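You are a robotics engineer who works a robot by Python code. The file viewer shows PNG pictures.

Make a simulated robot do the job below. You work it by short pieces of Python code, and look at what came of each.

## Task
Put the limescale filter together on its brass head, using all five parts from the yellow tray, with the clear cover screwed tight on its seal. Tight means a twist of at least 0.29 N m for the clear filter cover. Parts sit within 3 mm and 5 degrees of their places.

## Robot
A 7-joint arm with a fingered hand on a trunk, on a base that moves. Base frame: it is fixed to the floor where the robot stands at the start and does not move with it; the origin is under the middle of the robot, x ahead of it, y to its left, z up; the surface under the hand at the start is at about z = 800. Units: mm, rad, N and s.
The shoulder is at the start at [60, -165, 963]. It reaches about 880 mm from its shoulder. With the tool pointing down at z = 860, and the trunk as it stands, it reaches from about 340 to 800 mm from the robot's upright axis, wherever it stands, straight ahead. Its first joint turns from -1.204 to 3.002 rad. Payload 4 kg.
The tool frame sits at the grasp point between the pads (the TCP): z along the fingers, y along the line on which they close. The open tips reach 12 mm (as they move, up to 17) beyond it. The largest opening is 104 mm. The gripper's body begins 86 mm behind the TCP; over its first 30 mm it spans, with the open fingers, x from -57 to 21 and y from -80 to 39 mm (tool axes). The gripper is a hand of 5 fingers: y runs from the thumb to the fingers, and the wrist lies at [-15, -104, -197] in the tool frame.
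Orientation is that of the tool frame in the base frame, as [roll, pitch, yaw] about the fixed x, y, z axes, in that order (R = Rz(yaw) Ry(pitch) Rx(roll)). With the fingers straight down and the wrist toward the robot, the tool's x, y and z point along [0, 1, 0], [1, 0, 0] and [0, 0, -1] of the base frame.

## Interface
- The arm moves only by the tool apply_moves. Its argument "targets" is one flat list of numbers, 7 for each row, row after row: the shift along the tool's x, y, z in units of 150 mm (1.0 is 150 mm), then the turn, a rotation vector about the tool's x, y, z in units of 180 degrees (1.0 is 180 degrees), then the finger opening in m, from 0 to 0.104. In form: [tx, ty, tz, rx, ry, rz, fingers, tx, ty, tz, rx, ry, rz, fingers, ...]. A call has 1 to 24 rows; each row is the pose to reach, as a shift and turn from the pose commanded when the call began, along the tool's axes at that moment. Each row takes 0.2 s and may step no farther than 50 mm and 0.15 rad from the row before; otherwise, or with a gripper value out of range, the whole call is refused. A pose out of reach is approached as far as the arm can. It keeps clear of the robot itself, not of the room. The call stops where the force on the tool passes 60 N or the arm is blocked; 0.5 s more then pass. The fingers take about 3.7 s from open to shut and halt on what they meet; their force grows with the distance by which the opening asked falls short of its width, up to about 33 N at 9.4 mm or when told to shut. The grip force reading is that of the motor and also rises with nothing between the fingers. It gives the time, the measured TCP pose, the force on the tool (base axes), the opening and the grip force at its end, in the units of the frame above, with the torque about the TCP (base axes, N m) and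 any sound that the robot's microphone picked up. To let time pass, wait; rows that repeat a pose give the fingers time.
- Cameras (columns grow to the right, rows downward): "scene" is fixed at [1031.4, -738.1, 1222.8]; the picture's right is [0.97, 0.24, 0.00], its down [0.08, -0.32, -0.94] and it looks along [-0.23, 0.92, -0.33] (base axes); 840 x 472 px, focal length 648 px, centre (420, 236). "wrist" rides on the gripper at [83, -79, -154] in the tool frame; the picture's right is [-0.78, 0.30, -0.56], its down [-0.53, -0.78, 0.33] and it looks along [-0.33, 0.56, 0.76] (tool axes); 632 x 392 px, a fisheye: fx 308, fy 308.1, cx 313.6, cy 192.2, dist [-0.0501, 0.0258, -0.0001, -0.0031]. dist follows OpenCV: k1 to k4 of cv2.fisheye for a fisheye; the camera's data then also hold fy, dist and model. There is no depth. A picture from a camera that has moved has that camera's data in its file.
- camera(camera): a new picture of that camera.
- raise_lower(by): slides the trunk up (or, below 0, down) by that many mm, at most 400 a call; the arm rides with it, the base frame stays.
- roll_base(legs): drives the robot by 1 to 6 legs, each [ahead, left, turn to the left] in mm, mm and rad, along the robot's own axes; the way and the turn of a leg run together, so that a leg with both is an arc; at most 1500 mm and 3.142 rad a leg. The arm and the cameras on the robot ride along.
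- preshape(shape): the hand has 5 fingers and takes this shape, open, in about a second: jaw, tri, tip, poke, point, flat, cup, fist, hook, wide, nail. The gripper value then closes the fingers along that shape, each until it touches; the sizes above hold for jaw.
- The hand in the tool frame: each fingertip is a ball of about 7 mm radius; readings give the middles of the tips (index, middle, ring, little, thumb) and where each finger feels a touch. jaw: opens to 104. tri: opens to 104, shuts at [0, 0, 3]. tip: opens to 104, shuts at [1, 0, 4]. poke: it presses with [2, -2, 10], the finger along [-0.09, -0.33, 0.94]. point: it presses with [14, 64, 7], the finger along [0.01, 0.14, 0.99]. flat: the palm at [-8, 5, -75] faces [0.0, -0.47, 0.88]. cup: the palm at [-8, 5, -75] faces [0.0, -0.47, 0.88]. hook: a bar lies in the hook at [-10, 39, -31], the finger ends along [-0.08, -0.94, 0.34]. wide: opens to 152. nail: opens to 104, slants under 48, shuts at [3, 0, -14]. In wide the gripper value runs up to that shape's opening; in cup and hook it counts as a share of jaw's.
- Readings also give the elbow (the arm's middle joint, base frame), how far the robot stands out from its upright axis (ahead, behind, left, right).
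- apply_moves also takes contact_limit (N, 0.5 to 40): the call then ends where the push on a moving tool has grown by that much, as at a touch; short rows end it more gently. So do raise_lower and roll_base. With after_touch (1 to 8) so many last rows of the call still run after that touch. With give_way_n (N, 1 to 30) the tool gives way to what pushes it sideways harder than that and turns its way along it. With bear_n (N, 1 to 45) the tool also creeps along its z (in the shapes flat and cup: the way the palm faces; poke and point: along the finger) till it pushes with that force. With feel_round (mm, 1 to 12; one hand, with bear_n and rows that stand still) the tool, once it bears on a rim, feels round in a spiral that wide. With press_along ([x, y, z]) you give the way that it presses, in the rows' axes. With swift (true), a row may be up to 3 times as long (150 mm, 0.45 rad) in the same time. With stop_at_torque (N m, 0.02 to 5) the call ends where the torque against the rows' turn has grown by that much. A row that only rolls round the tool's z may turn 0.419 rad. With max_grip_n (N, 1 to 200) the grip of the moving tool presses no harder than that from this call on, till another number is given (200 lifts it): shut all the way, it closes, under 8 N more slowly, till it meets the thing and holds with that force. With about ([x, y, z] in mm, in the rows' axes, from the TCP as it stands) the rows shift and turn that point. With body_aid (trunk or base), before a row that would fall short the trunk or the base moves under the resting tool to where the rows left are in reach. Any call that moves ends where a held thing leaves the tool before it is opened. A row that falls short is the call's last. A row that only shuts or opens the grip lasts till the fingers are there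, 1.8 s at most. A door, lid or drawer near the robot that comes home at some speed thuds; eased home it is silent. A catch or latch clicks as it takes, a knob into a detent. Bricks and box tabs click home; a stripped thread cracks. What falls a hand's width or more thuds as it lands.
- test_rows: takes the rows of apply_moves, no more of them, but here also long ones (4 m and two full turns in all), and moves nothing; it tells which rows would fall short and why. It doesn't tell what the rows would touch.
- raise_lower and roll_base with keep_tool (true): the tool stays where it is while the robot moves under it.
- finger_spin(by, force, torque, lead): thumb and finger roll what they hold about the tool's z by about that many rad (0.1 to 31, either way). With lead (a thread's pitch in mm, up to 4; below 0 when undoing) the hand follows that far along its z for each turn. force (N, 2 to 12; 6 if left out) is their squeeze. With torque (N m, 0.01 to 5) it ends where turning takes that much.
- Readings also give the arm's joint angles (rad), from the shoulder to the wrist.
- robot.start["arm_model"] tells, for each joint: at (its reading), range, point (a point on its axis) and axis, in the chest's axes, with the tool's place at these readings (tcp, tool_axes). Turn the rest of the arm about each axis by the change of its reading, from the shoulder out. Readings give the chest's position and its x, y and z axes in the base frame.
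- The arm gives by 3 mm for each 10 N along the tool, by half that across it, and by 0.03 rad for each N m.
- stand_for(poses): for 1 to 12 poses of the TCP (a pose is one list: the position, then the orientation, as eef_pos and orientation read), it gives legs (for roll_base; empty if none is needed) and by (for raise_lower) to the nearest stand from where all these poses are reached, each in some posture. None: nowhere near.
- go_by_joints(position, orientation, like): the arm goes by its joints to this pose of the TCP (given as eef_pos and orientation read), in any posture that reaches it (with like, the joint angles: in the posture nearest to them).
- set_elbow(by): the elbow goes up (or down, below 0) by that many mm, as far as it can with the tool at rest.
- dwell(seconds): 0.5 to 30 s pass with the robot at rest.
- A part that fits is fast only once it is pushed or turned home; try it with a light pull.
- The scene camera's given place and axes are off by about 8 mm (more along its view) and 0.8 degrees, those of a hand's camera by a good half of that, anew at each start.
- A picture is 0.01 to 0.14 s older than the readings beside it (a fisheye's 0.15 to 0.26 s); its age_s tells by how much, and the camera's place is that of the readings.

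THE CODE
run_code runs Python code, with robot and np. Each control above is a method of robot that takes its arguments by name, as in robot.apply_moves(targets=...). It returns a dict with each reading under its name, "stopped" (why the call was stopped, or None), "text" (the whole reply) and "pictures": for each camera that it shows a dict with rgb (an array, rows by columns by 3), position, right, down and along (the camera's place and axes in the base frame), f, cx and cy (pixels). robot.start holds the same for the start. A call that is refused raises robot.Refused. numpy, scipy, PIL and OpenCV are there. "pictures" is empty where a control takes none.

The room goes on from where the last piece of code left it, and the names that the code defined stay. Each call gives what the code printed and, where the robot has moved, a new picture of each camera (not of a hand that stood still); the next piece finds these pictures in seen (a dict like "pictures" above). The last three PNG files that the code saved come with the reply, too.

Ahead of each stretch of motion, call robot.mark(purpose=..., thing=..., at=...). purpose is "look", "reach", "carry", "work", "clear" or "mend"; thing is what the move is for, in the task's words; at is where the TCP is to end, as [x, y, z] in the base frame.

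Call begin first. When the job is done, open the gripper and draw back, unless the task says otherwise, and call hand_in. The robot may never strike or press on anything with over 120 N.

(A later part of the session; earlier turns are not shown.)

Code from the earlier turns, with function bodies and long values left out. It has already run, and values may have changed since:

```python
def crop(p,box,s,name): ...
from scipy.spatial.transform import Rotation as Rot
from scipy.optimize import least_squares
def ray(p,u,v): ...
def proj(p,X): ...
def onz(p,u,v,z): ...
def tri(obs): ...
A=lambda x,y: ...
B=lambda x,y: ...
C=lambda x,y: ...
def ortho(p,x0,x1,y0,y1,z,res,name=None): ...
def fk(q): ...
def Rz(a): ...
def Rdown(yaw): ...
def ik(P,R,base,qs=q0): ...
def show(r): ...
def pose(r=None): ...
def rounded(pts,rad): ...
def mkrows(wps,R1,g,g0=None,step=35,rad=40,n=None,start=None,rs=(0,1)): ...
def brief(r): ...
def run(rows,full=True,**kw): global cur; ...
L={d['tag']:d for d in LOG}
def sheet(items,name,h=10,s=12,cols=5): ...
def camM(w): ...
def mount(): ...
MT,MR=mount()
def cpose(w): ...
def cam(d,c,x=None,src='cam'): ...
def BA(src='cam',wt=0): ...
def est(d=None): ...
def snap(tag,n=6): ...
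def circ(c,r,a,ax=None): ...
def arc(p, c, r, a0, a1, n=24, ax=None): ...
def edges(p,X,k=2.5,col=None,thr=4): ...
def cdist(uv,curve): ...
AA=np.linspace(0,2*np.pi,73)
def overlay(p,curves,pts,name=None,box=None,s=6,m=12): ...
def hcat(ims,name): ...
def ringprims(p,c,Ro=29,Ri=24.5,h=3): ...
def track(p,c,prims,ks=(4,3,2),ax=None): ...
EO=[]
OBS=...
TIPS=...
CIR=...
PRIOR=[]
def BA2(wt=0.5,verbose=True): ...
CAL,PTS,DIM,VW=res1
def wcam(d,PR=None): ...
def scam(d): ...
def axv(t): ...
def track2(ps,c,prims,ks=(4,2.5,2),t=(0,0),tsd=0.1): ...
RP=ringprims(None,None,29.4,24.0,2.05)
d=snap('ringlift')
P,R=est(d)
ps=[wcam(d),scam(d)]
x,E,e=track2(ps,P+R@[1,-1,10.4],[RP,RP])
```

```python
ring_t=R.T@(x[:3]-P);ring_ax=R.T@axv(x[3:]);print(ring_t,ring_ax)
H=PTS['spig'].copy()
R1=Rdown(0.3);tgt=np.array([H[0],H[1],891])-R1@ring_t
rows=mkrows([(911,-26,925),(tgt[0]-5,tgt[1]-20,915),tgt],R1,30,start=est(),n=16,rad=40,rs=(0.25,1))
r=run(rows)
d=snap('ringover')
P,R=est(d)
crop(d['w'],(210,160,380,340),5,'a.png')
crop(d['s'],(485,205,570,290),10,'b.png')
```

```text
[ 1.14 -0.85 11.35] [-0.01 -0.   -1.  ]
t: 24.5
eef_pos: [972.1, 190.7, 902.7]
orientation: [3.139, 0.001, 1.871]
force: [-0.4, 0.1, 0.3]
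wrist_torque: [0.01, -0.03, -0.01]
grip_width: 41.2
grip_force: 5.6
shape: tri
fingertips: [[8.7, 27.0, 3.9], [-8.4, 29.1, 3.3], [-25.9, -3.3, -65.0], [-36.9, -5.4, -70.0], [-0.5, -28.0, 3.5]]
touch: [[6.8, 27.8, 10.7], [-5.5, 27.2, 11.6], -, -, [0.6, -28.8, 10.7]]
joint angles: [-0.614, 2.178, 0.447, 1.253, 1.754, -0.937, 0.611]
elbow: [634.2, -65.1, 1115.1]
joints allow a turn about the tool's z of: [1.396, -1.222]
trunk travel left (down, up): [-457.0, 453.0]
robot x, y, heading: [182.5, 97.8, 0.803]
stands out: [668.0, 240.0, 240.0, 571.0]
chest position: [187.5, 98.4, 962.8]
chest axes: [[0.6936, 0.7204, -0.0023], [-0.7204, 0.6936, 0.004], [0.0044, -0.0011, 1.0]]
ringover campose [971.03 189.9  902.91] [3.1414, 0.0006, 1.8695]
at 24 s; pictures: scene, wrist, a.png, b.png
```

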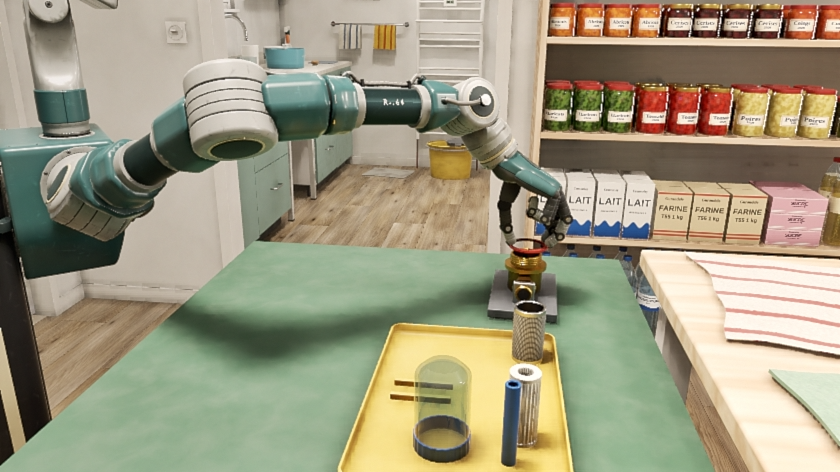

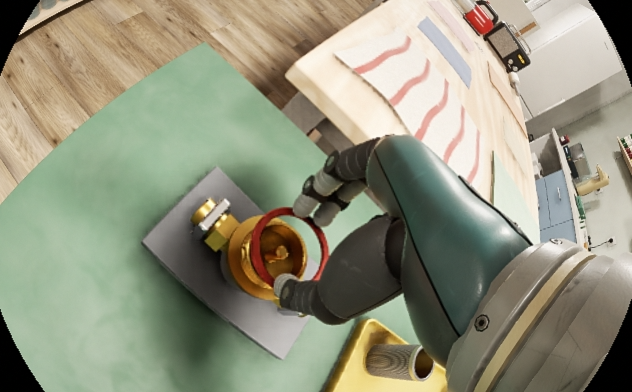

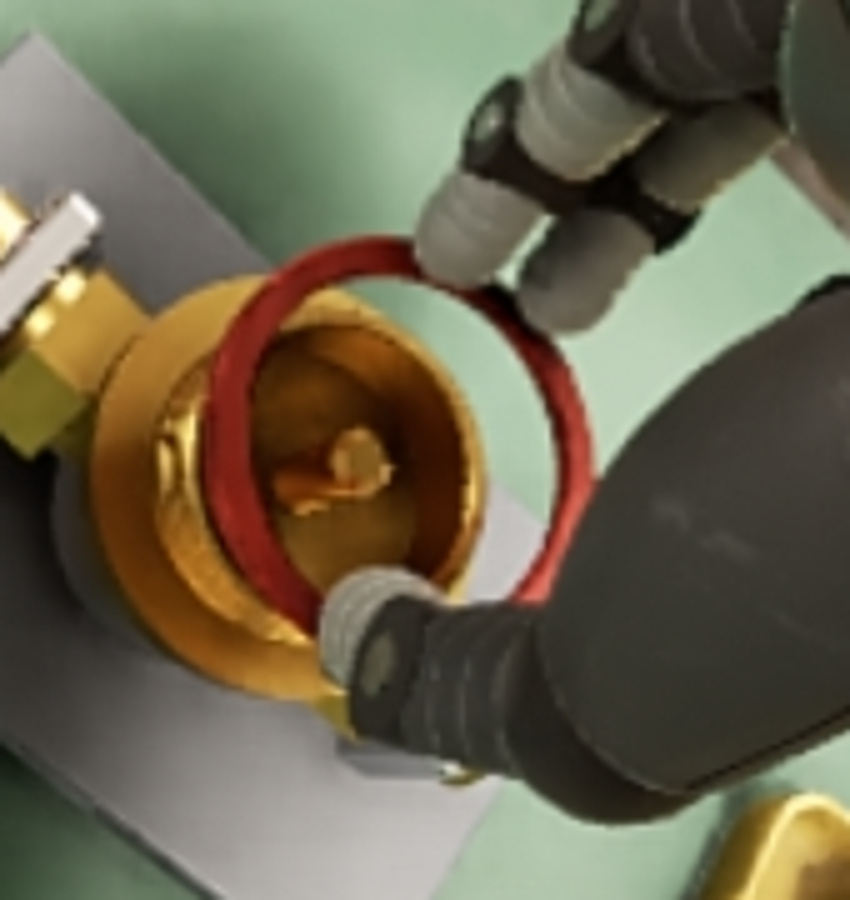

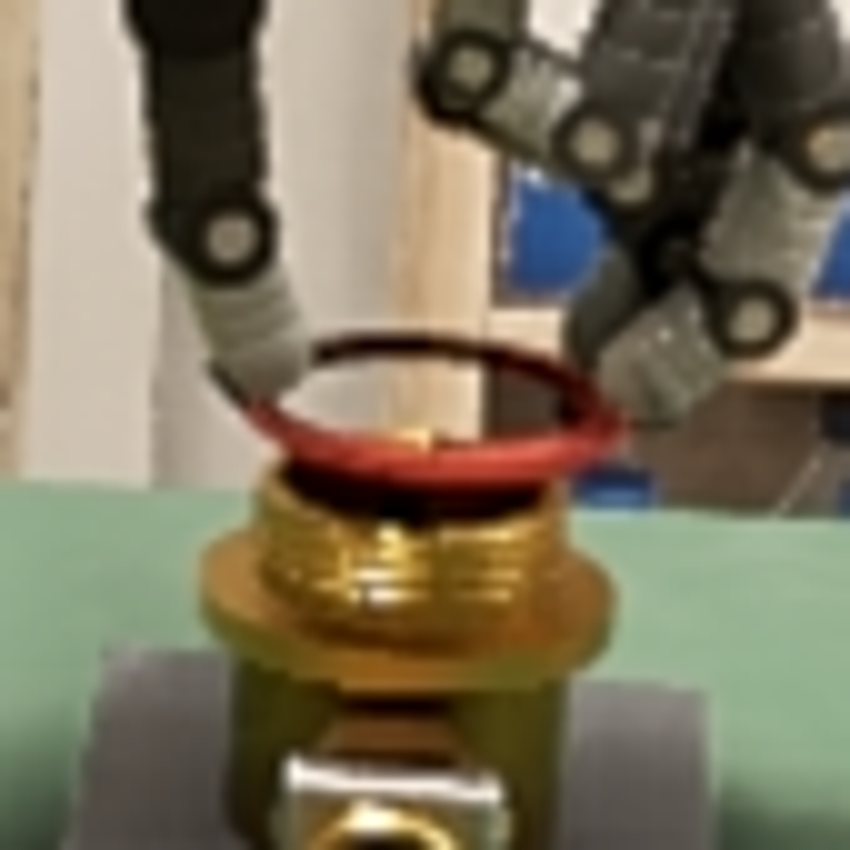

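```python
p=wcam(d);it=[]
for n in ['pFL','pBL','pBR','tB','spig']:
    uv=proj(p,PTS[n])[0];it.append((p,*uv,f'{n} {uv}'))
sheet(it,'a.png')
ims=[]
for p in [wcam(d),wcam(L['pass']),scam(L['pass'])]:
    hc=H-[0,0,6]
    ims.append(overlay(p,[circ(hc,23.5,AA),circ(hc,20.5,AA),circ(hc-[0,0,14],31.5,AA),circ(hc-[0,0,19],20.5,AA),circ(H,3.5,AA)],[],s=7,m=5))
hcat(ims,'b.png')
```

```text
at 24 s; pictures: a.png, b.png
```

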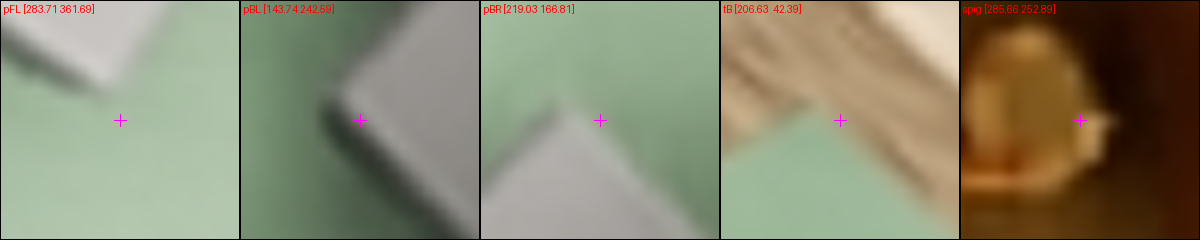

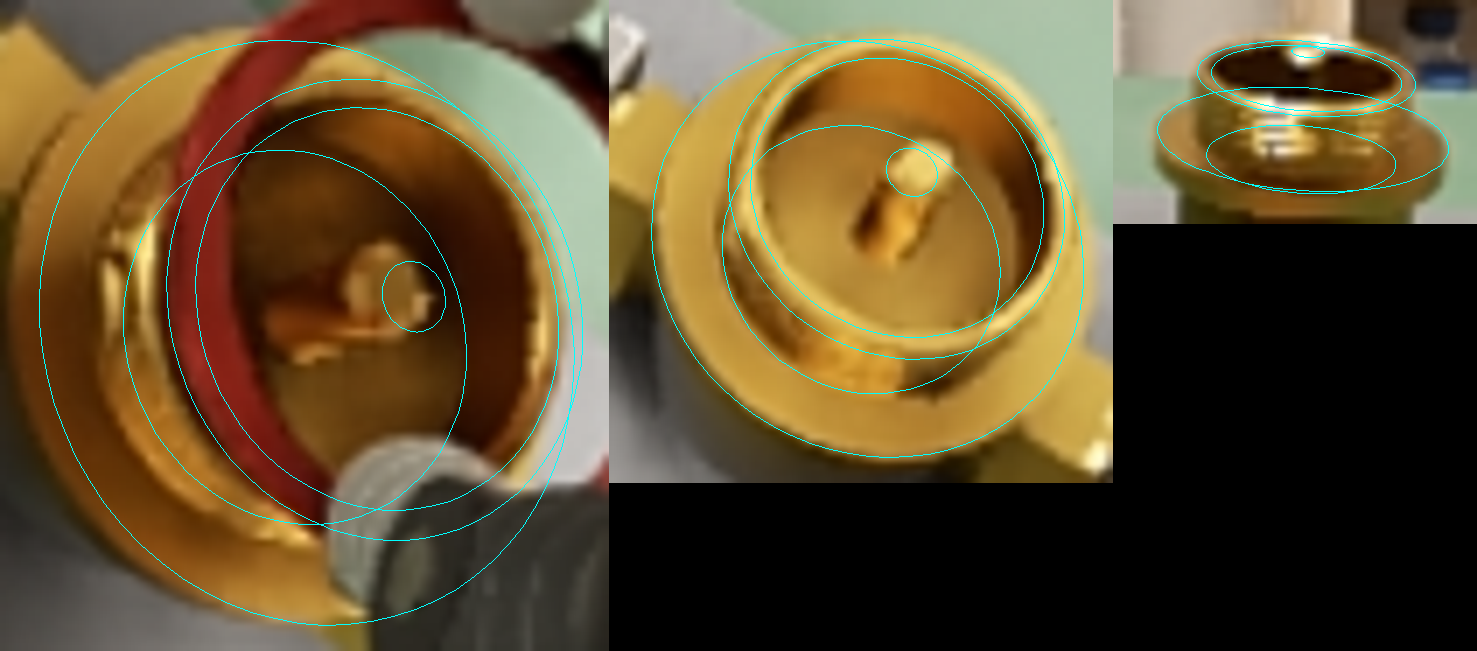

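```python
OBS+=[('pFL','ringover','w',282.9,359.7),('pBL','ringover','w',141.5,240.8),('pBR','ringover','w',216.2,165.1),('tB','ringover','w',204.6,40.6),('spig','ringover','w',281.2,251.1)]
TIPS+=[('ringover','s',4,510.3,239.8),('ringover','s',1,549.3,242.2),('ringover','w',0,301.8,207.6),('ringover','w',1,322.5,217.0),('ringover','w',4,285.8,285.0)]
import inspect
VS=np.array([.9,.9,.9,1.8,1.8,1.8])
def BA2(wt=0.5):
    names=sorted({o[0] for o in OBS}|{v[0] for v in CIR.values()});dn=list(DIM)
    views=sorted({o[1] for o in OBS if o[2]=='w'}|{e[0] for e in EO if e[1]=='w'}|{e[0] for e in TIPS})
    E0={t:est(L[t]) for t in views}
    def unpack(x):
        i=12+3*len(names);j=i+len(dn)
        return dict(zip(names,x[12:i].reshape(-1,3))),dict(zip(dn,x[i:j])),dict(zip(views,x[j:].reshape(-1,6))),x[j:]
    def f(x):
        X,D,V,vv=unpack(x);out=[];cs={};PS={}
        s_=cam(L['pass'],'s',x);Q=MR@Rot.from_rotvec(x[9:12]/1000).as_matrix()
        for t in views:
            P,R=E0[t];P=P+V[t][:3];R=Rot.from_rotvec(V[t][3:]/1000).as_matrix()@R;PS[t]=P,R
            p=dict(L[t]['w']);p['position']=P+R@(MT+x[6:9]);p['right'],p['down'],p['along']=(R@Q).T;cs[t]=p
        g=lambda t,c: s_ if c=='s' else cs[t]
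        for n,t,c,u,v in OBS: out+=list((proj(g(t,c),X[n])[0]-[u,v])/0.35)
        for t,c,j,u,v in TIPS:
            P,R=PS[t];out+=list((proj(g(t,c),P+R@np.array(L[t]['r']['fingertips'][j]))[0]-[u,v])*max(wt,1e-3))
        for t,c,k,e in EO:
            n,dz,rr=CIR[k]
            if len(e): out+=list(cdist(e,proj(g(t,c),circ(X[n]+[0,0,eval(dz,{},D)],D[rr],AA)))/0.6)
        out+=[(X['pFL'][2]-X[k][2])*5 for k in('pFR','pBL','pBR')]+[(X['tA'][2]-X['tB'][2])*5]+[fn(X,D) for fn in PRIOR]
        out+=list(x[:12]/[8,10,8,12,12,12,4,4,4,7,7,7])+list((vv.reshape(-1,6)/VS).ravel());return np.array(out)
    s=least_squares(f,np.r_[CAL,np.ravel([PTS[n] for n in names]),[DIM[k] for k in dn],np.ravel([VW.get(t,np.zeros(6)) for t in views])],loss='soft_l1',f_scale=1.5,max_nfev=12)
    sd=np.sqrt(np.diag(np.linalg.pinv(s.jac.T@s.jac)));n=2*len(OBS);X,D,V,_=unpack(s.x)
    print(wt,'cost',s.cost,'rms',np.sqrt(np.mean(s.fun[:n]**2))*.35,'\ncal',s.x[:12],'\nsd',sd[:12],'\ntips',s.fun[n:n+2*len(TIPS)]/max(wt,1e-3));print(X);print({k:round(float(v),2) for k,v in D.items()});print(V)
    return s.x[:12],X,D,V
CAL,PTS,DIM,VW=BA2(0.6)
def true(t):
    P,R=est(L[t]);v=VW.get(t,np.zeros(6));return P+v[:3],Rot.from_rotvec(v[3:]/1000).as_matrix()@R
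def W(t): return wcam(L[t],true(t))
H=PTS['spig'].copy()
ims=[];EH=[]
for t,c,prs in [('ringover','w',[('neck_it',-6,20.5,110,270),('neck_ot',-6,23.5,130,235),('fl_t',-20,31.5,245,272),('fl_t',-20,31.5,-70,50),('floor',-20,20.5,130,230)]),
                ('pass','w',[('neck_it',-6,20.5,0,352),('neck_ot',-6,23.5,150,210),('fl_t',-20,31.5,240,275),('fl_t',-20,31.5,85,120),('floor',-20,20.5,120,240)]),
                ('pass','s',[('neck_it',-6,20.5,-150,150),('fl_t',-20,31.5,80,125),('fl_t',-20,31.5,235,280)])]:
    p=W(t) if c=='w' else scam(L[t]);E=[]
    for k,dz,r_,a0,a1 in prs:
        e=edges(p,arc(p,H+[0,0,dz],r_,a0,a1,max(5,int((a1-a0)/8))),2.0);E.append(e);EH.append((t,c,k,e))
    hc=H-[0,0,6]
    ims.append(overlay(p,[circ(hc,23.5,AA),circ(hc,20.5,AA),circ(hc-[0,0,14],31.5,AA),circ(hc-[0,0,14],20.5,AA),circ(H,3.5,AA)],E,s=7,m=5))
hcat(ims,'b.png')
```

```text
0.6 cost 74.64119952520538 rms 0.24778877083931405 
cal [ -2.03 -10.21  -0.14   4.82   6.3   -7.5   -6.43  -0.67  -8.22  -2.11   0.13   0.52] 
sd [2.15 2.58 2.78 2.54 2.41 1.55 0.6  0.64 0.76 2.02 2.09 1.99] 
tips [ 1.53  1.54 -0.83  1.15  0.5   0.89  0.73  0.7  -0.85 -0.23  0.57  0.49 -1.45 -1.07  0.09 -0.35 -0.05 -0.46 -0.   -1.17 -0.55  1.08  0.71  0.13  1.1   0.28
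 -0.01  1.05 -0.35 -0.14  0.27 -1.46  0.33 -0.8   0.28  0.96]
{'cart': array([ 998.97, -168.29,  884.47]), 'pBL': array([914.29, 267.32, 816.63]), 'pBR': array([1013.11,  274.31,  816.64]), 'pFL': array([923.54, 110.35, 816.57]), 'pFR': array([1022.41,  116.67,  816.53]), 'ring': array([912.28, -28.1 , 806.57]), 'slv': array([989.96,   3.96, 875.89]), 'spig': array([968.33, 192.54, 882.76]), 'tA': array([432.93, 337.39, 800.72]), 'tB': array([1121.58,  416.64,  800.73]), 'tube': array([ 990.26, -208.73,  893.09])}
{'hr': 1.02, 'Ro': 29.47, 'Ri': 24.01, 'Si': 16.45}
{'pass': array([-2.06,  1.91, -0.59,  0.38, -0.02,  3.55]), 'ringhover': array([ 0.65, -0.39, -1.05,  0.1 ,  0.56, -1.69]), 'ringlow': array([ 0.11, -0.43,  0.91, -0.4 ,  0.87, -0.  ]), 'ringover': array([-0.18, -0.89,  0.21, -0.27,  1.12, -1.55]), 'stand': array([ 0.18,  0.67,  0.05,  0.72, -0.26,  1.22]), 'start': array([ 0.48, -0.11,  0.38,  0.39, -1.28, -0.61])}
at 24 s; pictures: b.png
```

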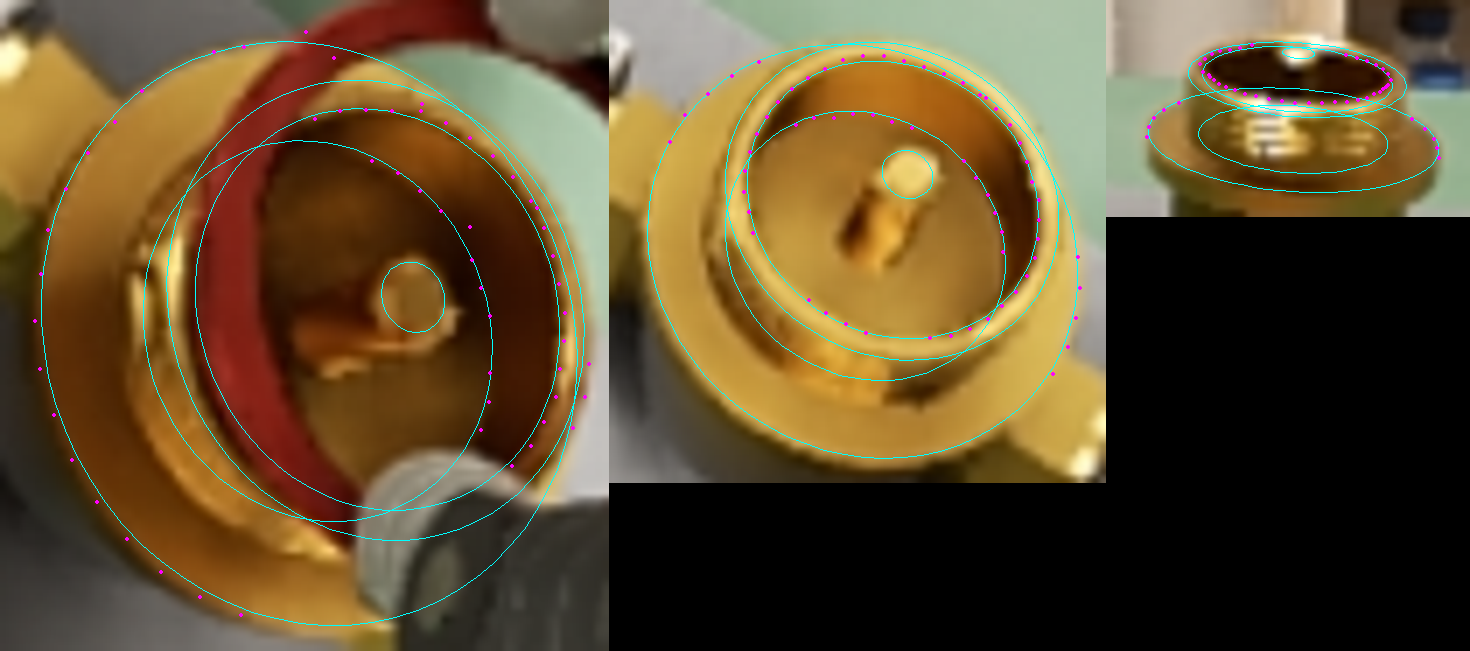

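```python
EO+=[e for i,e in enumerate(EH) if i!=3]
CIR.update(neck_it=('head','0','Ni'),neck_ot=('head','0','No'),fl_t=('head','-hf','Fo'),floor=('head','-hb','Ni'))
DIM.update(Ni=20.5,No=24,hf=14,Fo=32,hb=14);PTS['head']=H-[0,0,6]
PRIOR+=[lambda X,D:(X['head'][0]-X['spig'][0])*4,lambda X,D:(X['head'][1]-X['spig'][1])*4]
CAL,PTS,DIM,VW=BA2(0.6);H=PTS['head'].copy()
print('plate centre',np.mean([PTS[k] for k in('pFL','pFR','pBL','pBR')],0))
P,R=true('ringover');d=L['ringover']
rd=np.array([-.5,1,0.])
RPw=[(-1.3,29.2,-60,20,rd),(1.3,29.2,120,175,rd),(1.3,29.2,235,270,rd),(1.3,24.4,-80,20,-rd),(-1.3,24.4,120,185,-rd),(-1.3,24.4,230,265,-rd)]
RPs=[(-1.3,29.2,-85,85,rd),(1.3,29.2,150,215,[0,1,0]),(1.3,24.4,-70,-20,[0,-1,0]),(-1.3,24.4,175,225,[0,-1,0])]
ps=[W('ringover'),scam(d)];x,E,e=track2(ps,P+R@ring_t,[RPw,RPs]);print(x[:3],x[3:]*1000,e,'tool',R.T@(x[:3]-P),P,'off',x[:3]-H)
hcat([overlay(p,[circ(x[:3]+[0,0,1.3],29.2,AA,axv(x[3:])),circ(x[:3]+[0,0,1.3],24.4,AA,axv(x[3:]))],Ep,s=s_,m=5) for p,Ep,s_ in zip(ps,E,(6,12))],'a.png')
```

```text
0.6 cost 112.5292568024986 rms 0.2789097474561441 
cal [ -1.7  -10.61  -1.31   6.18   5.93  -7.85  -6.55  -0.5   -8.31  -2.56  -0.75   0.78] 
sd [2.14 2.58 2.75 2.52 2.4  1.54 0.59 0.62 0.76 1.94 2.02 1.98] 
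tips [ 1.53  1.53 -0.82  1.14  0.46  0.93  0.93  0.75 -0.46 -0.22  0.59  0.41 -1.04 -1.01  0.09 -0.47 -0.06 -0.47  0.01 -1.18 -0.6   1.12  0.73  0.05  1.09  0.16
  0.02  1.22 -0.31  0.03  0.25 -1.46  0.33 -0.81  0.24  0.99]
{'cart': array([ 998.99, -168.4 ,  884.19]), 'head': array([967.85, 192.32, 878.56]), 'pBL': array([914.31, 267.22, 816.87]), 'pBR': array([1012.99,  274.17,  816.89]), 'pFL': array([923.5 , 110.39, 816.81]), 'pFR': array([1022.3 ,  116.69,  816.75]), 'ring': array([912.25, -28.06, 806.44]), 'slv': array([989.96,   3.93, 875.82]), 'spig': array([968.  , 192.42, 883.13]), 'tA': array([432.8 , 337.21, 801.22]), 'tB': array([1121.23,  416.18,  801.23]), 'tube': array([ 990.28, -208.88,  892.77])}
{'hr': 1.02, 'Ro': 29.47, 'Ri': 24.01, 'Si': 16.45, 'Ni': 20.46, 'No': 22.64, 'hf': 16.16, 'Fo': 31.88, 'hb': 15.2}
{'pass': array([-1.59,  1.8 , -0.58,  0.34,  0.76,  3.72]), 'ringhover': array([ 0.61, -0.32, -1.08,  0.13,  0.54, -1.72]), 'ringlow': array([ 0.06, -0.34,  0.87, -0.35,  0.83, -0.03]), 'ringover': array([-0.24, -1.03,  0.12,  0.01,  0.56, -1.9 ]), 'stand': array([ 0.23,  0.67,  0.14,  0.64, -0.41,  1.69]), 'start': array([ 0.47, -0.15,  0.43,  0.42, -1.41, -0.73])}
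plate centre [968.28 192.12 816.83]
[970.01 189.98 891.82] [ 27.99 -10.95] 0.2754109143191088 tool [ 1.07 -1.06 11.1 ] [971.33 189.27 902.92] off [ 2.16 -2.34 13.26]
at 24 s; pictures: a.png
```

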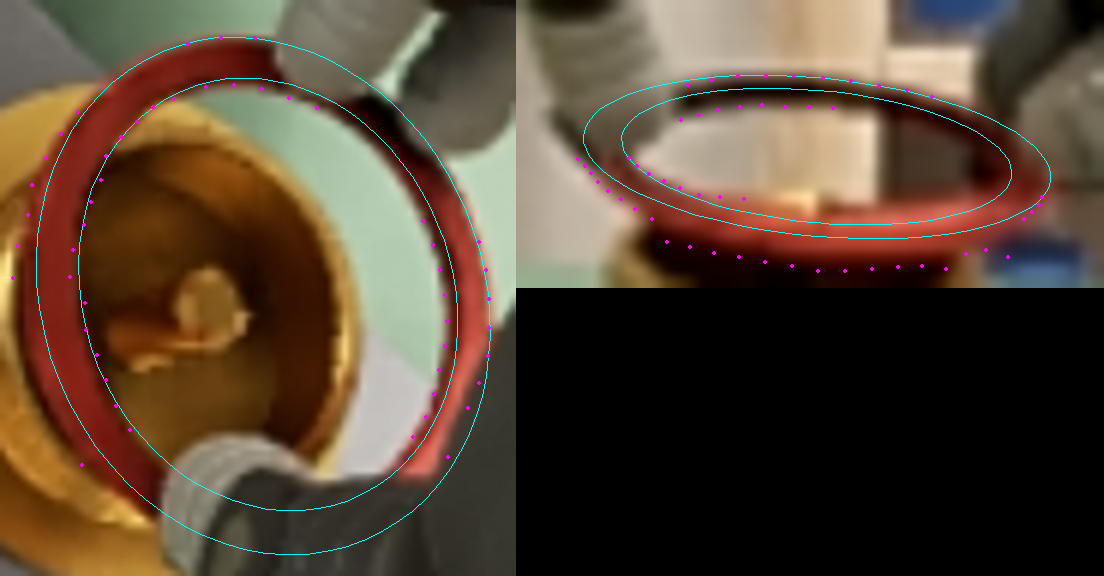

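```python
H=np.array([967.95,192.3,878.5])
def rel(ds,g,rv=None):
    P,R=pose();rows=[];n=len(ds)
    for i,dv in enumerate(ds):
        w=np.zeros(3) if rv is None else R.T@np.array(rv[i])
        rows+=list(R.T@np.array(dv,float)/150)+list(w/np.pi)+[(g[i] if np.ndim(g) else g)/1000]
    return [float(v) for v in rows]
# pose of a wrist picture from the head plate's edges and the flange
def locate(t,flange=((-70,50),(245,272)),extra=True,show=None):
    d=L[t];P0,R0=est(d);v=np.zeros(6)
    C=[PTS[k] for k in('pFL','pBL','pBR','pFR')]
    def cm(v): return wcam(d,(P0+v[:3],Rot.from_rotvec(v[3:]/1000).as_matrix()@R0))
    for k in (4,2.5,1.5):
        p=cm(v);Es=[]
        for (a,b,t0,t1) in [(0,1,.03,.97),(1,2,.03,.97),(2,3,.02,.3),(3,0,.7,.97)]:
            X=C[a]+np.linspace(t0,t1,14 if t1-t0>.5 else 6)[:,None]*(C[b]-C[a]);Es.append((np.linspace(C[a],C[b],30),edges(p,X,k,thr=3)))
        for a0,a1 in flange:
            c=PTS['head']-[0,0,DIM['hf']];Es.append((circ(c,DIM['Fo'],AA),edges(p,arc(p,c,DIM['Fo'],a0,a1,max(5,int((a1-a0)/6))),k,thr=3)))
        f=lambda v:np.concatenate([cdist(e,proj(cm(v),c))/.5 for c,e in Es if len(e)]+[v/VS])
        s=least_squares(f,v,loss='cauchy',f_scale=1.5);v=s.x
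    VW[t]=v;print('locate',t,v,np.median(abs(s.fun))*.5)
    if show: overlay(cm(v),[c for c,e in Es],[e for c,e in Es],show,s=4)
    return true(t)
keep=VW['ringover'].copy();locate('ringover');VW['ringover']=keep
r=run(rel([(-1.4,1.6,-3.5),(-2.0,2.3,-7.5),(-2.0,2.3,-9.8)],30),full=False)
d=snap('ringnear');P,R=locate('ringnear',show='b.png')
ps=[W('ringnear'),scam(d)];x,E,e=track2(ps,P+R@ring_t,[RPw,RPs],ks=(2,1.5));print(x[:3],x[3:]*1000,e,'tool',R.T@(x[:3]-P),P,'off',x[:3]-H,P+R@[1.07,-1.06,11.1]-H)
hcat([overlay(p,[circ(x[:3]+[0,0,1.3],29.2,AA,axv(x[3:]))],Ep,s=s_,m=12) for p,Ep,s_ in zip(ps,E,(7,12))],'a.png')
```

```text
locate ringover [-0.41 -0.74  0.4  -0.7   0.81  0.07] 0.18004831024799944
t 25.3 stopped: None | pos [970.0, 192.1, 893.5] ori [3.139, 0.001, 1.871] F [0.1, 1.0, 0.7] T [-0.01, 0.01, 0.02] grip 41.2 5.8
ringnear campose [970.17 192.58 892.92] [3.1395, 0.0002, 1.8708]
locate ringnear [-0.39 -0.02  1.36 -4.71 -0.56  0.17] 0.20922680974339347
[968.89 192.77 882.06] [-13.7   -4.16] 0.23075362776376965 tool [ 0.73 -0.65 12.5 ] [969.69 192.32 894.57] off [0.94 0.47 3.56] [0.44 0.68 4.96]
at 25 s; pictures: scene, wrist, b.png, a.png
```

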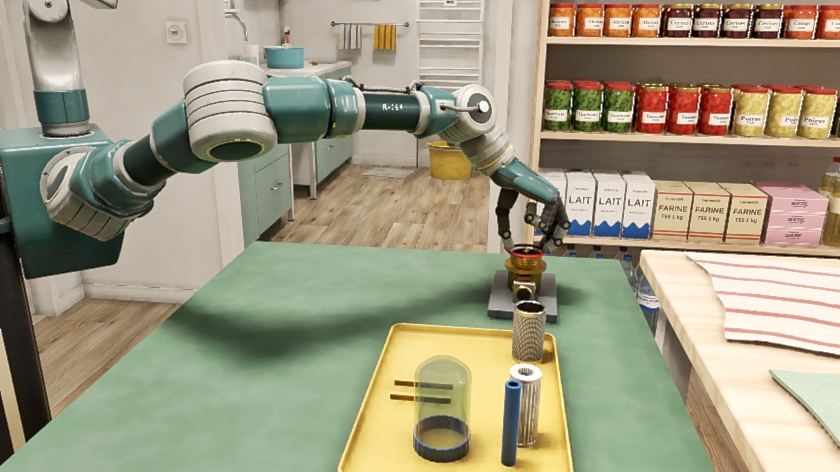

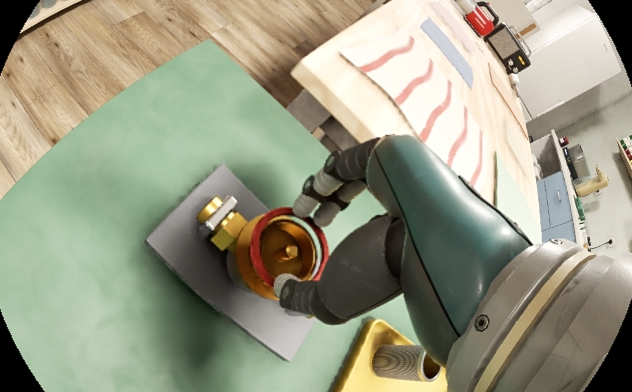

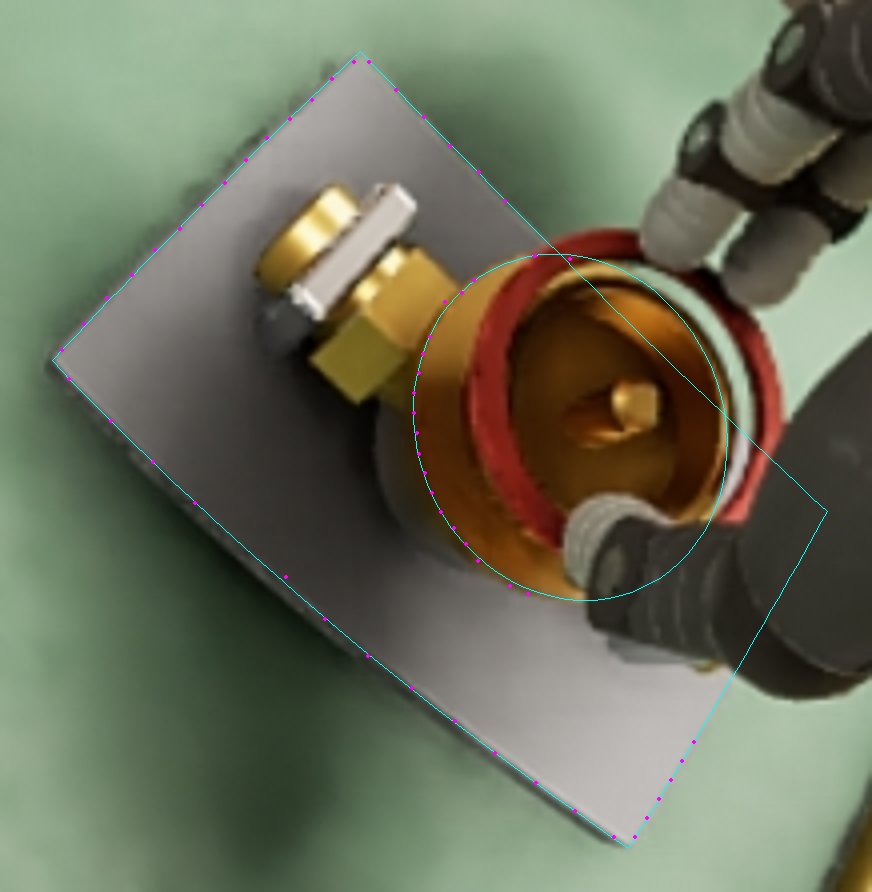

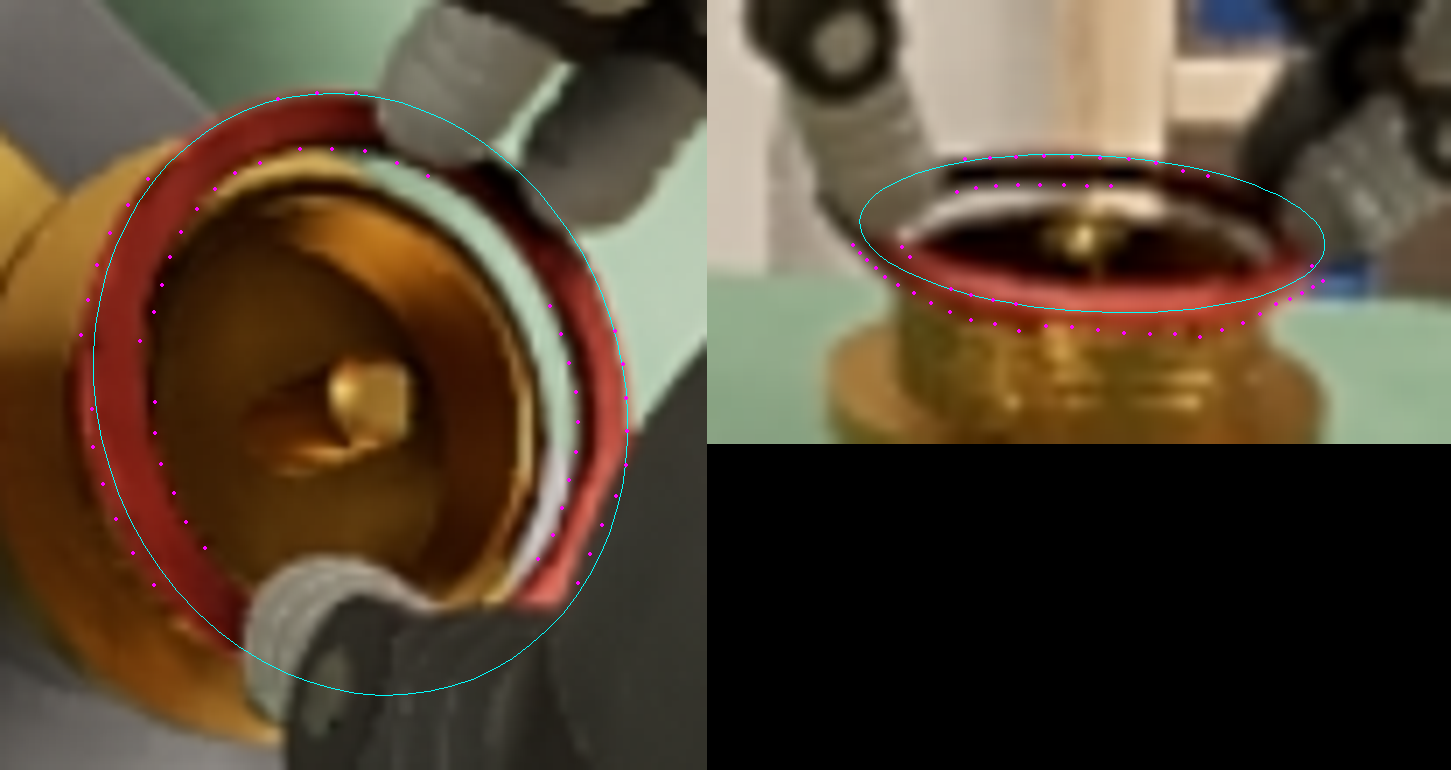

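```python
r=run(rel([(-0.8,-0.2,-z) for z in (0.7,2,3.2,4.4,5.6,6.8,8,9)],30),contact_limit=2)
d=snap('ringon');P,R=locate('ringon')
ps=[W('ringon'),scam(d)];x,E,e=track2(ps,P+R@ring_t,[RPw,RPs],ks=(2,1.5));print(x[:3],x[3:]*1000,e,'tool',R.T@(x[:3]-P),P,'off',x[:3]-H)
crop(d['w'],(225,185,350,315),7,'a.png')
crop(d['s'],(495,225,560,285),12,'b.png')
```

```text
t: 27.2
eef_pos: [968.2, 193.2, 888.4]
orientation: [3.139, 0.001, 1.871]
force: [-1.3, 0.9, 0.9]
wrist_torque: [-0.01, 0.05, 0.01]
grip_width: 38.6
grip_force: 5.8
shape: tri
fingertips: [[8.8, 25.5, 3.4], [-8.9, 25.6, 2.9], [-24.8, -4.9, -64.2], [-36.5, -5.4, -69.0], [-0.3, -25.6, 3.0]]
touch: [-, -, -, -, [-5.0, -26.8, 11.6]]
joint angles: [-0.623, 2.169, 0.431, 1.288, 1.728, -0.908, 0.651]
elbow: [637.7, -69.3, 1110.4]
joints allow a turn about the tool's z of: [1.571, -1.222]
trunk travel left (down, up): [-457.0, 453.0]
robot x, y, heading: [182.5, 97.8, 0.803]
stands out: [666.0, 240.0, 240.0, 567.0]
chest position: [187.2, 98.4, 962.8]
chest axes: [[0.6936, 0.7204, -0.0021], [-0.7204, 0.6936, 0.0038], [0.0041, -0.0011, 1.0]]
stopped in row 7: the force on the tool changed by as much as was asked; the commanded pose now lies on the row's line, as far along as the tool got
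ringon campose [968.61 191.05 888.04] [3.1406, -0.001, 1.8684]
locate ringon [-0.51  0.15 -0.81 -1.08 -1.38  1.27] 0.22679707882609826
[967.83 192.87 875.26] [-9.44 86.4 ] 0.29762217985360123 tool [ 0.61  0.08 12.15] [967.9  192.27 887.41] off [-0.12  0.57 -3.24]
at 27 s; pictures: scene, wrist, a.png, b.png
```

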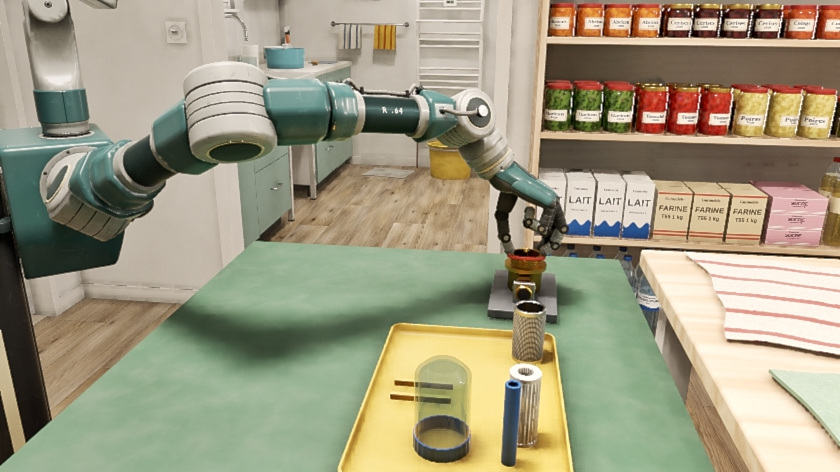

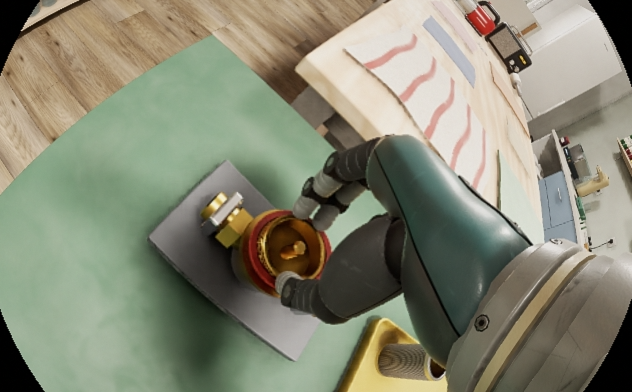

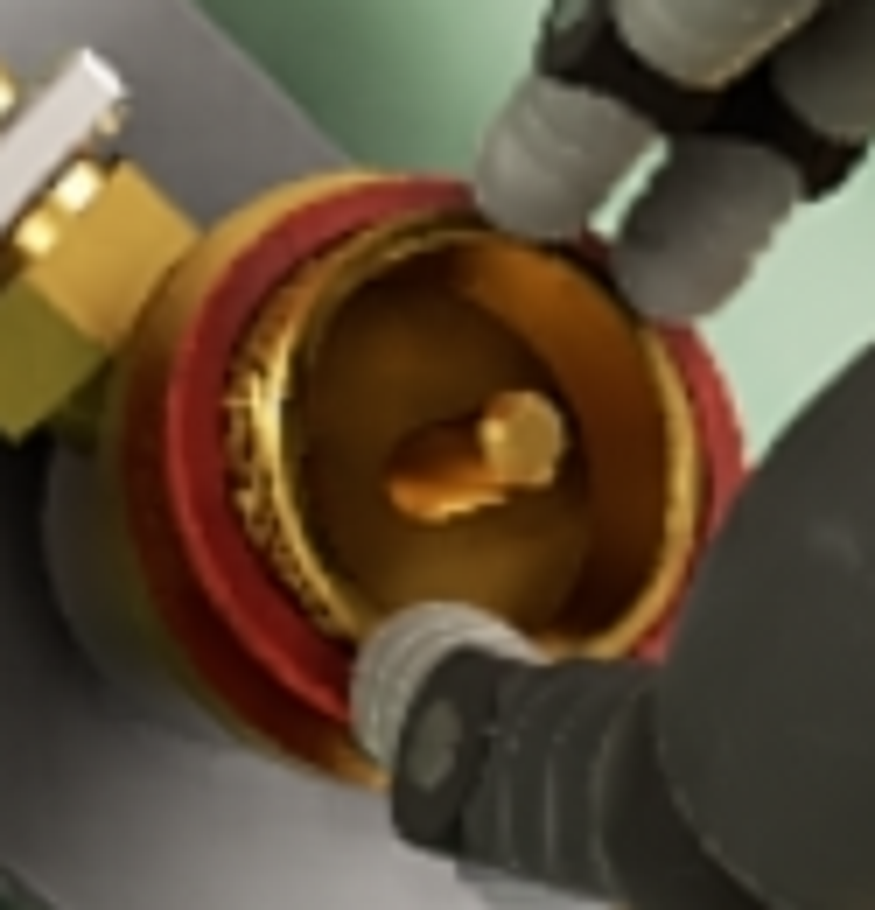

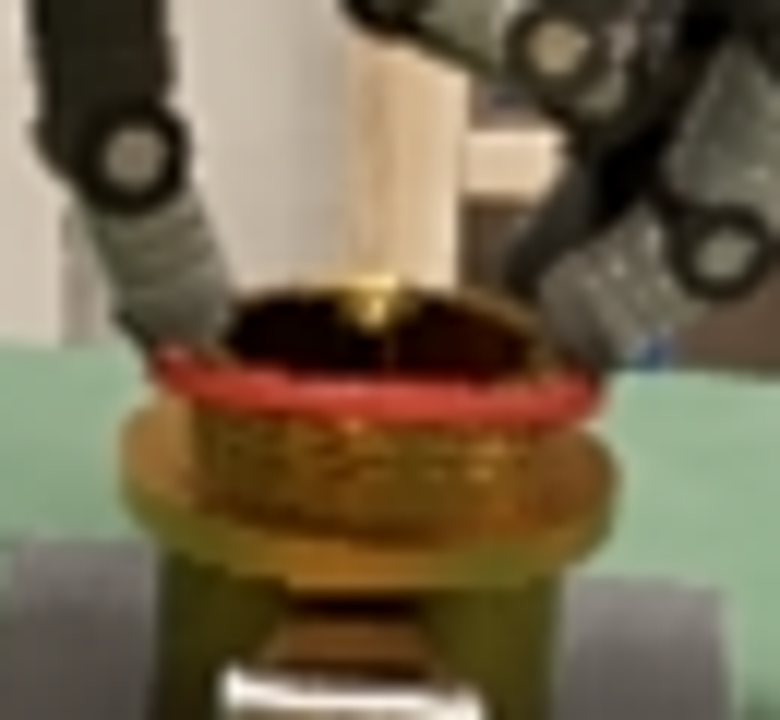

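```python
robot.mark(purpose='clear',thing='red seal',at=[968,192,892])
r=run(rel([(0,0,0.5),(0,0,1),(0,0,2),(0,0,4)],58))
d=snap('ringrel')
crop(d['w'],(225,185,350,315),7,'a.png')
crop(d['s'],(495,225,560,285),12,'b.png')
```

```text
t: 29.0
eef_pos: [967.3, 193.6, 892.0]
orientation: [3.139, 0.001, 1.871]
force: [0.2, 0.1, 0.7]
wrist_torque: [-0.01, -0.03, -0.01]
grip_width: 56.8
grip_force: 0.1
shape: tri
fingertips: [[8.5, 35.6, 3.2], [-8.1, 37.0, 3.5], [-25.3, -7.0, -55.7], [-35.4, -8.8, -61.9], [0.2, -37.8, 3.6]]
joint angles: [-0.62, 2.173, 0.435, 1.283, 1.733, -0.915, 0.646]
elbow: [632.0, -68.7, 1113.5]
joints allow a turn about the tool's z of: [1.571, -1.222]
trunk travel left (down, up): [-457.0, 453.0]
robot x, y, heading: [182.5, 97.8, 0.803]
stands out: [672.0, 240.0, 240.0, 567.0]
chest position: [187.4, 98.4, 962.8]
chest axes: [[0.6936, 0.7204, -0.0023], [-0.7204, 0.6936, 0.0039], [0.0044, -0.0011, 1.0]]
ringrel campose [968.89 193.03 890.71] [3.1386, -0.002, 1.8688]
at 29 s; pictures: scene, wrist, a.png, b.png
```

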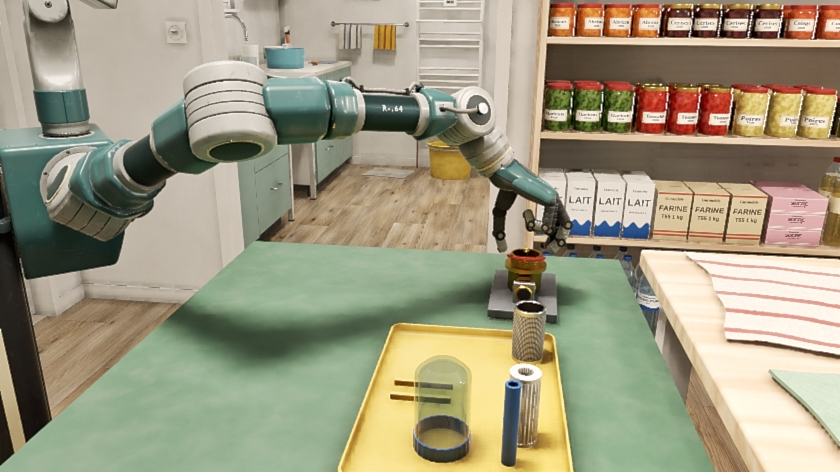

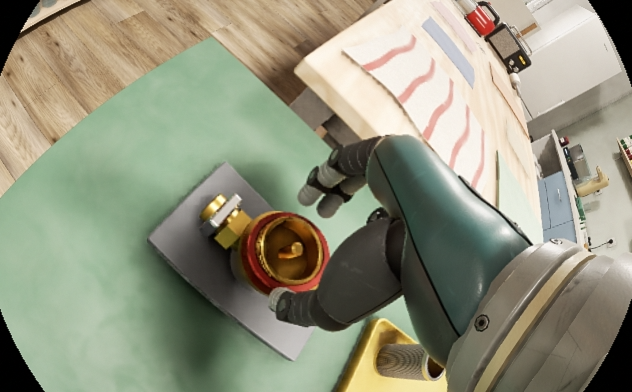

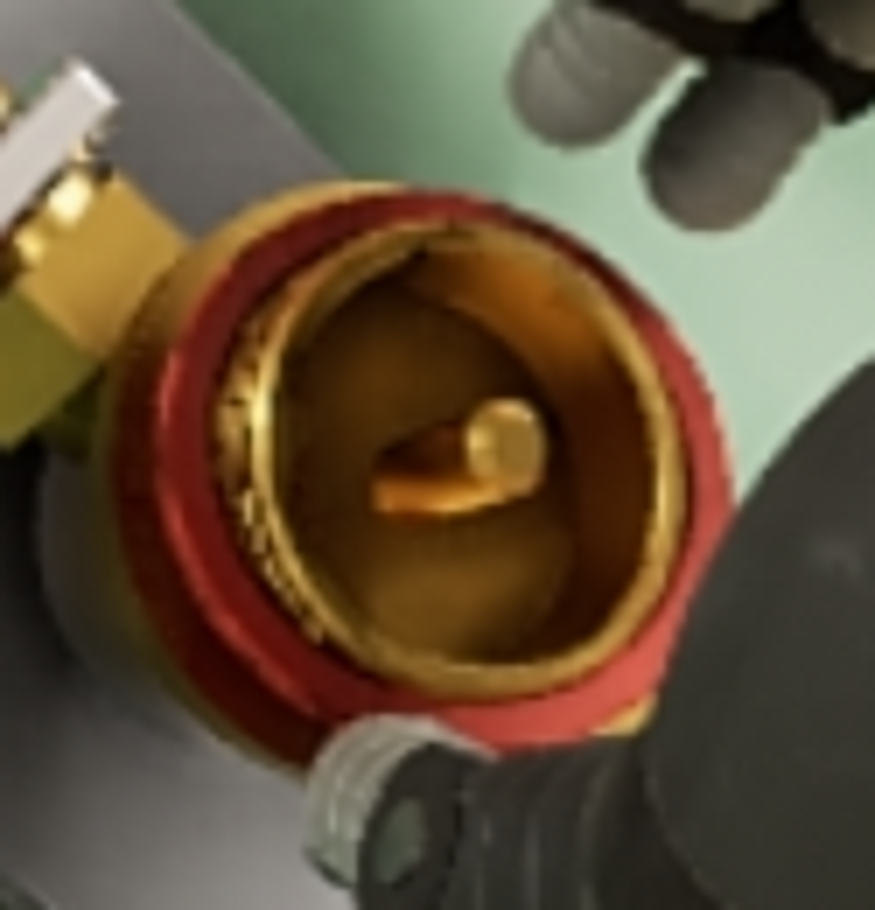

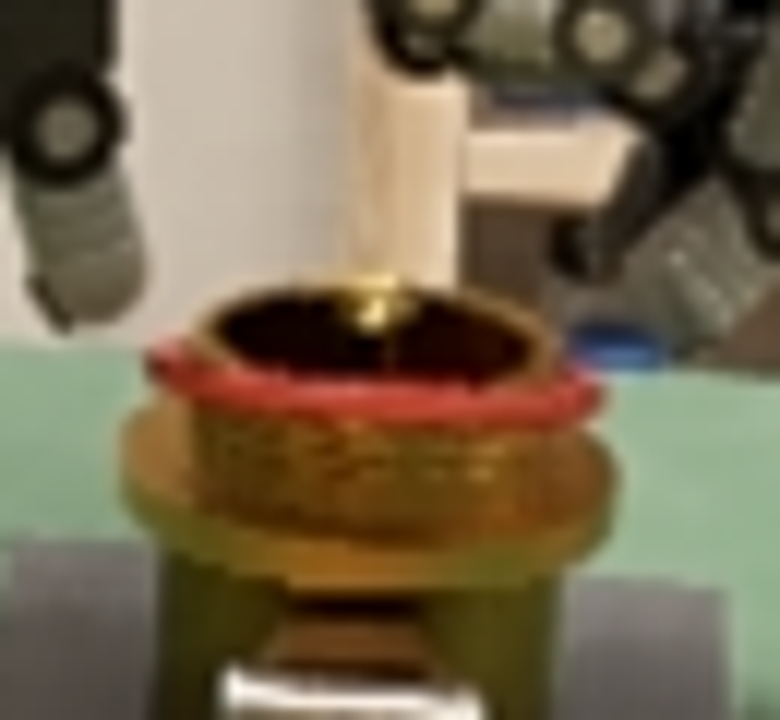

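```python
P,R=locate('ringrel',flange=((245,272),))
RPw2=[(1.3,29.2,110,275,rd),(1.3,24.4,-80,70,-rd)]
RPs2=[(-1.3,29.2,-85,85,rd)]
ps=[W('ringrel'),scam(d)];x,E,e=track2(ps,H-[0,0,4],[RPw2,RPs2],ks=(3,2,1.5),t=(0,0.14),tsd=.3);print(x[:3],x[3:]*1000,e,P,'off',x[:3]-H)
hcat([overlay(p,[circ(x[:3]+1.3*axv(x[3:]),29.2,AA,axv(x[3:])),circ(H,23.5,AA)],Ep,s=s_,m=12) for p,Ep,s_ in zip(ps,E,(7,12))],'a.png')
print(robot.test_rows(targets=rel([(0,0,0),(0,0,-16)],49,[(0,0,.65)]*2))['text'])
```

```text
locate ringrel [-0.06 -0.82 -0.76 -0.32  0.11  1.42] 0.15779400047730407
[969.26 191.69 871.76] [ 12.63 244.56] 0.2286737057395339 [968.04 192.49 890.6 ] off [ 1.31 -0.61 -6.74]
every row is in reach
fingertips at the last pose, as now bent (base frame): [[982.0, 228.0, 873.0], [996.0, 218.0, 872.0], [985.0, 173.0, 931.0], [993.0, 165.0, 937.0], [947.0, 163.0, 872.0]]
at 29 s; pictures: scene, wrist, a.png
```

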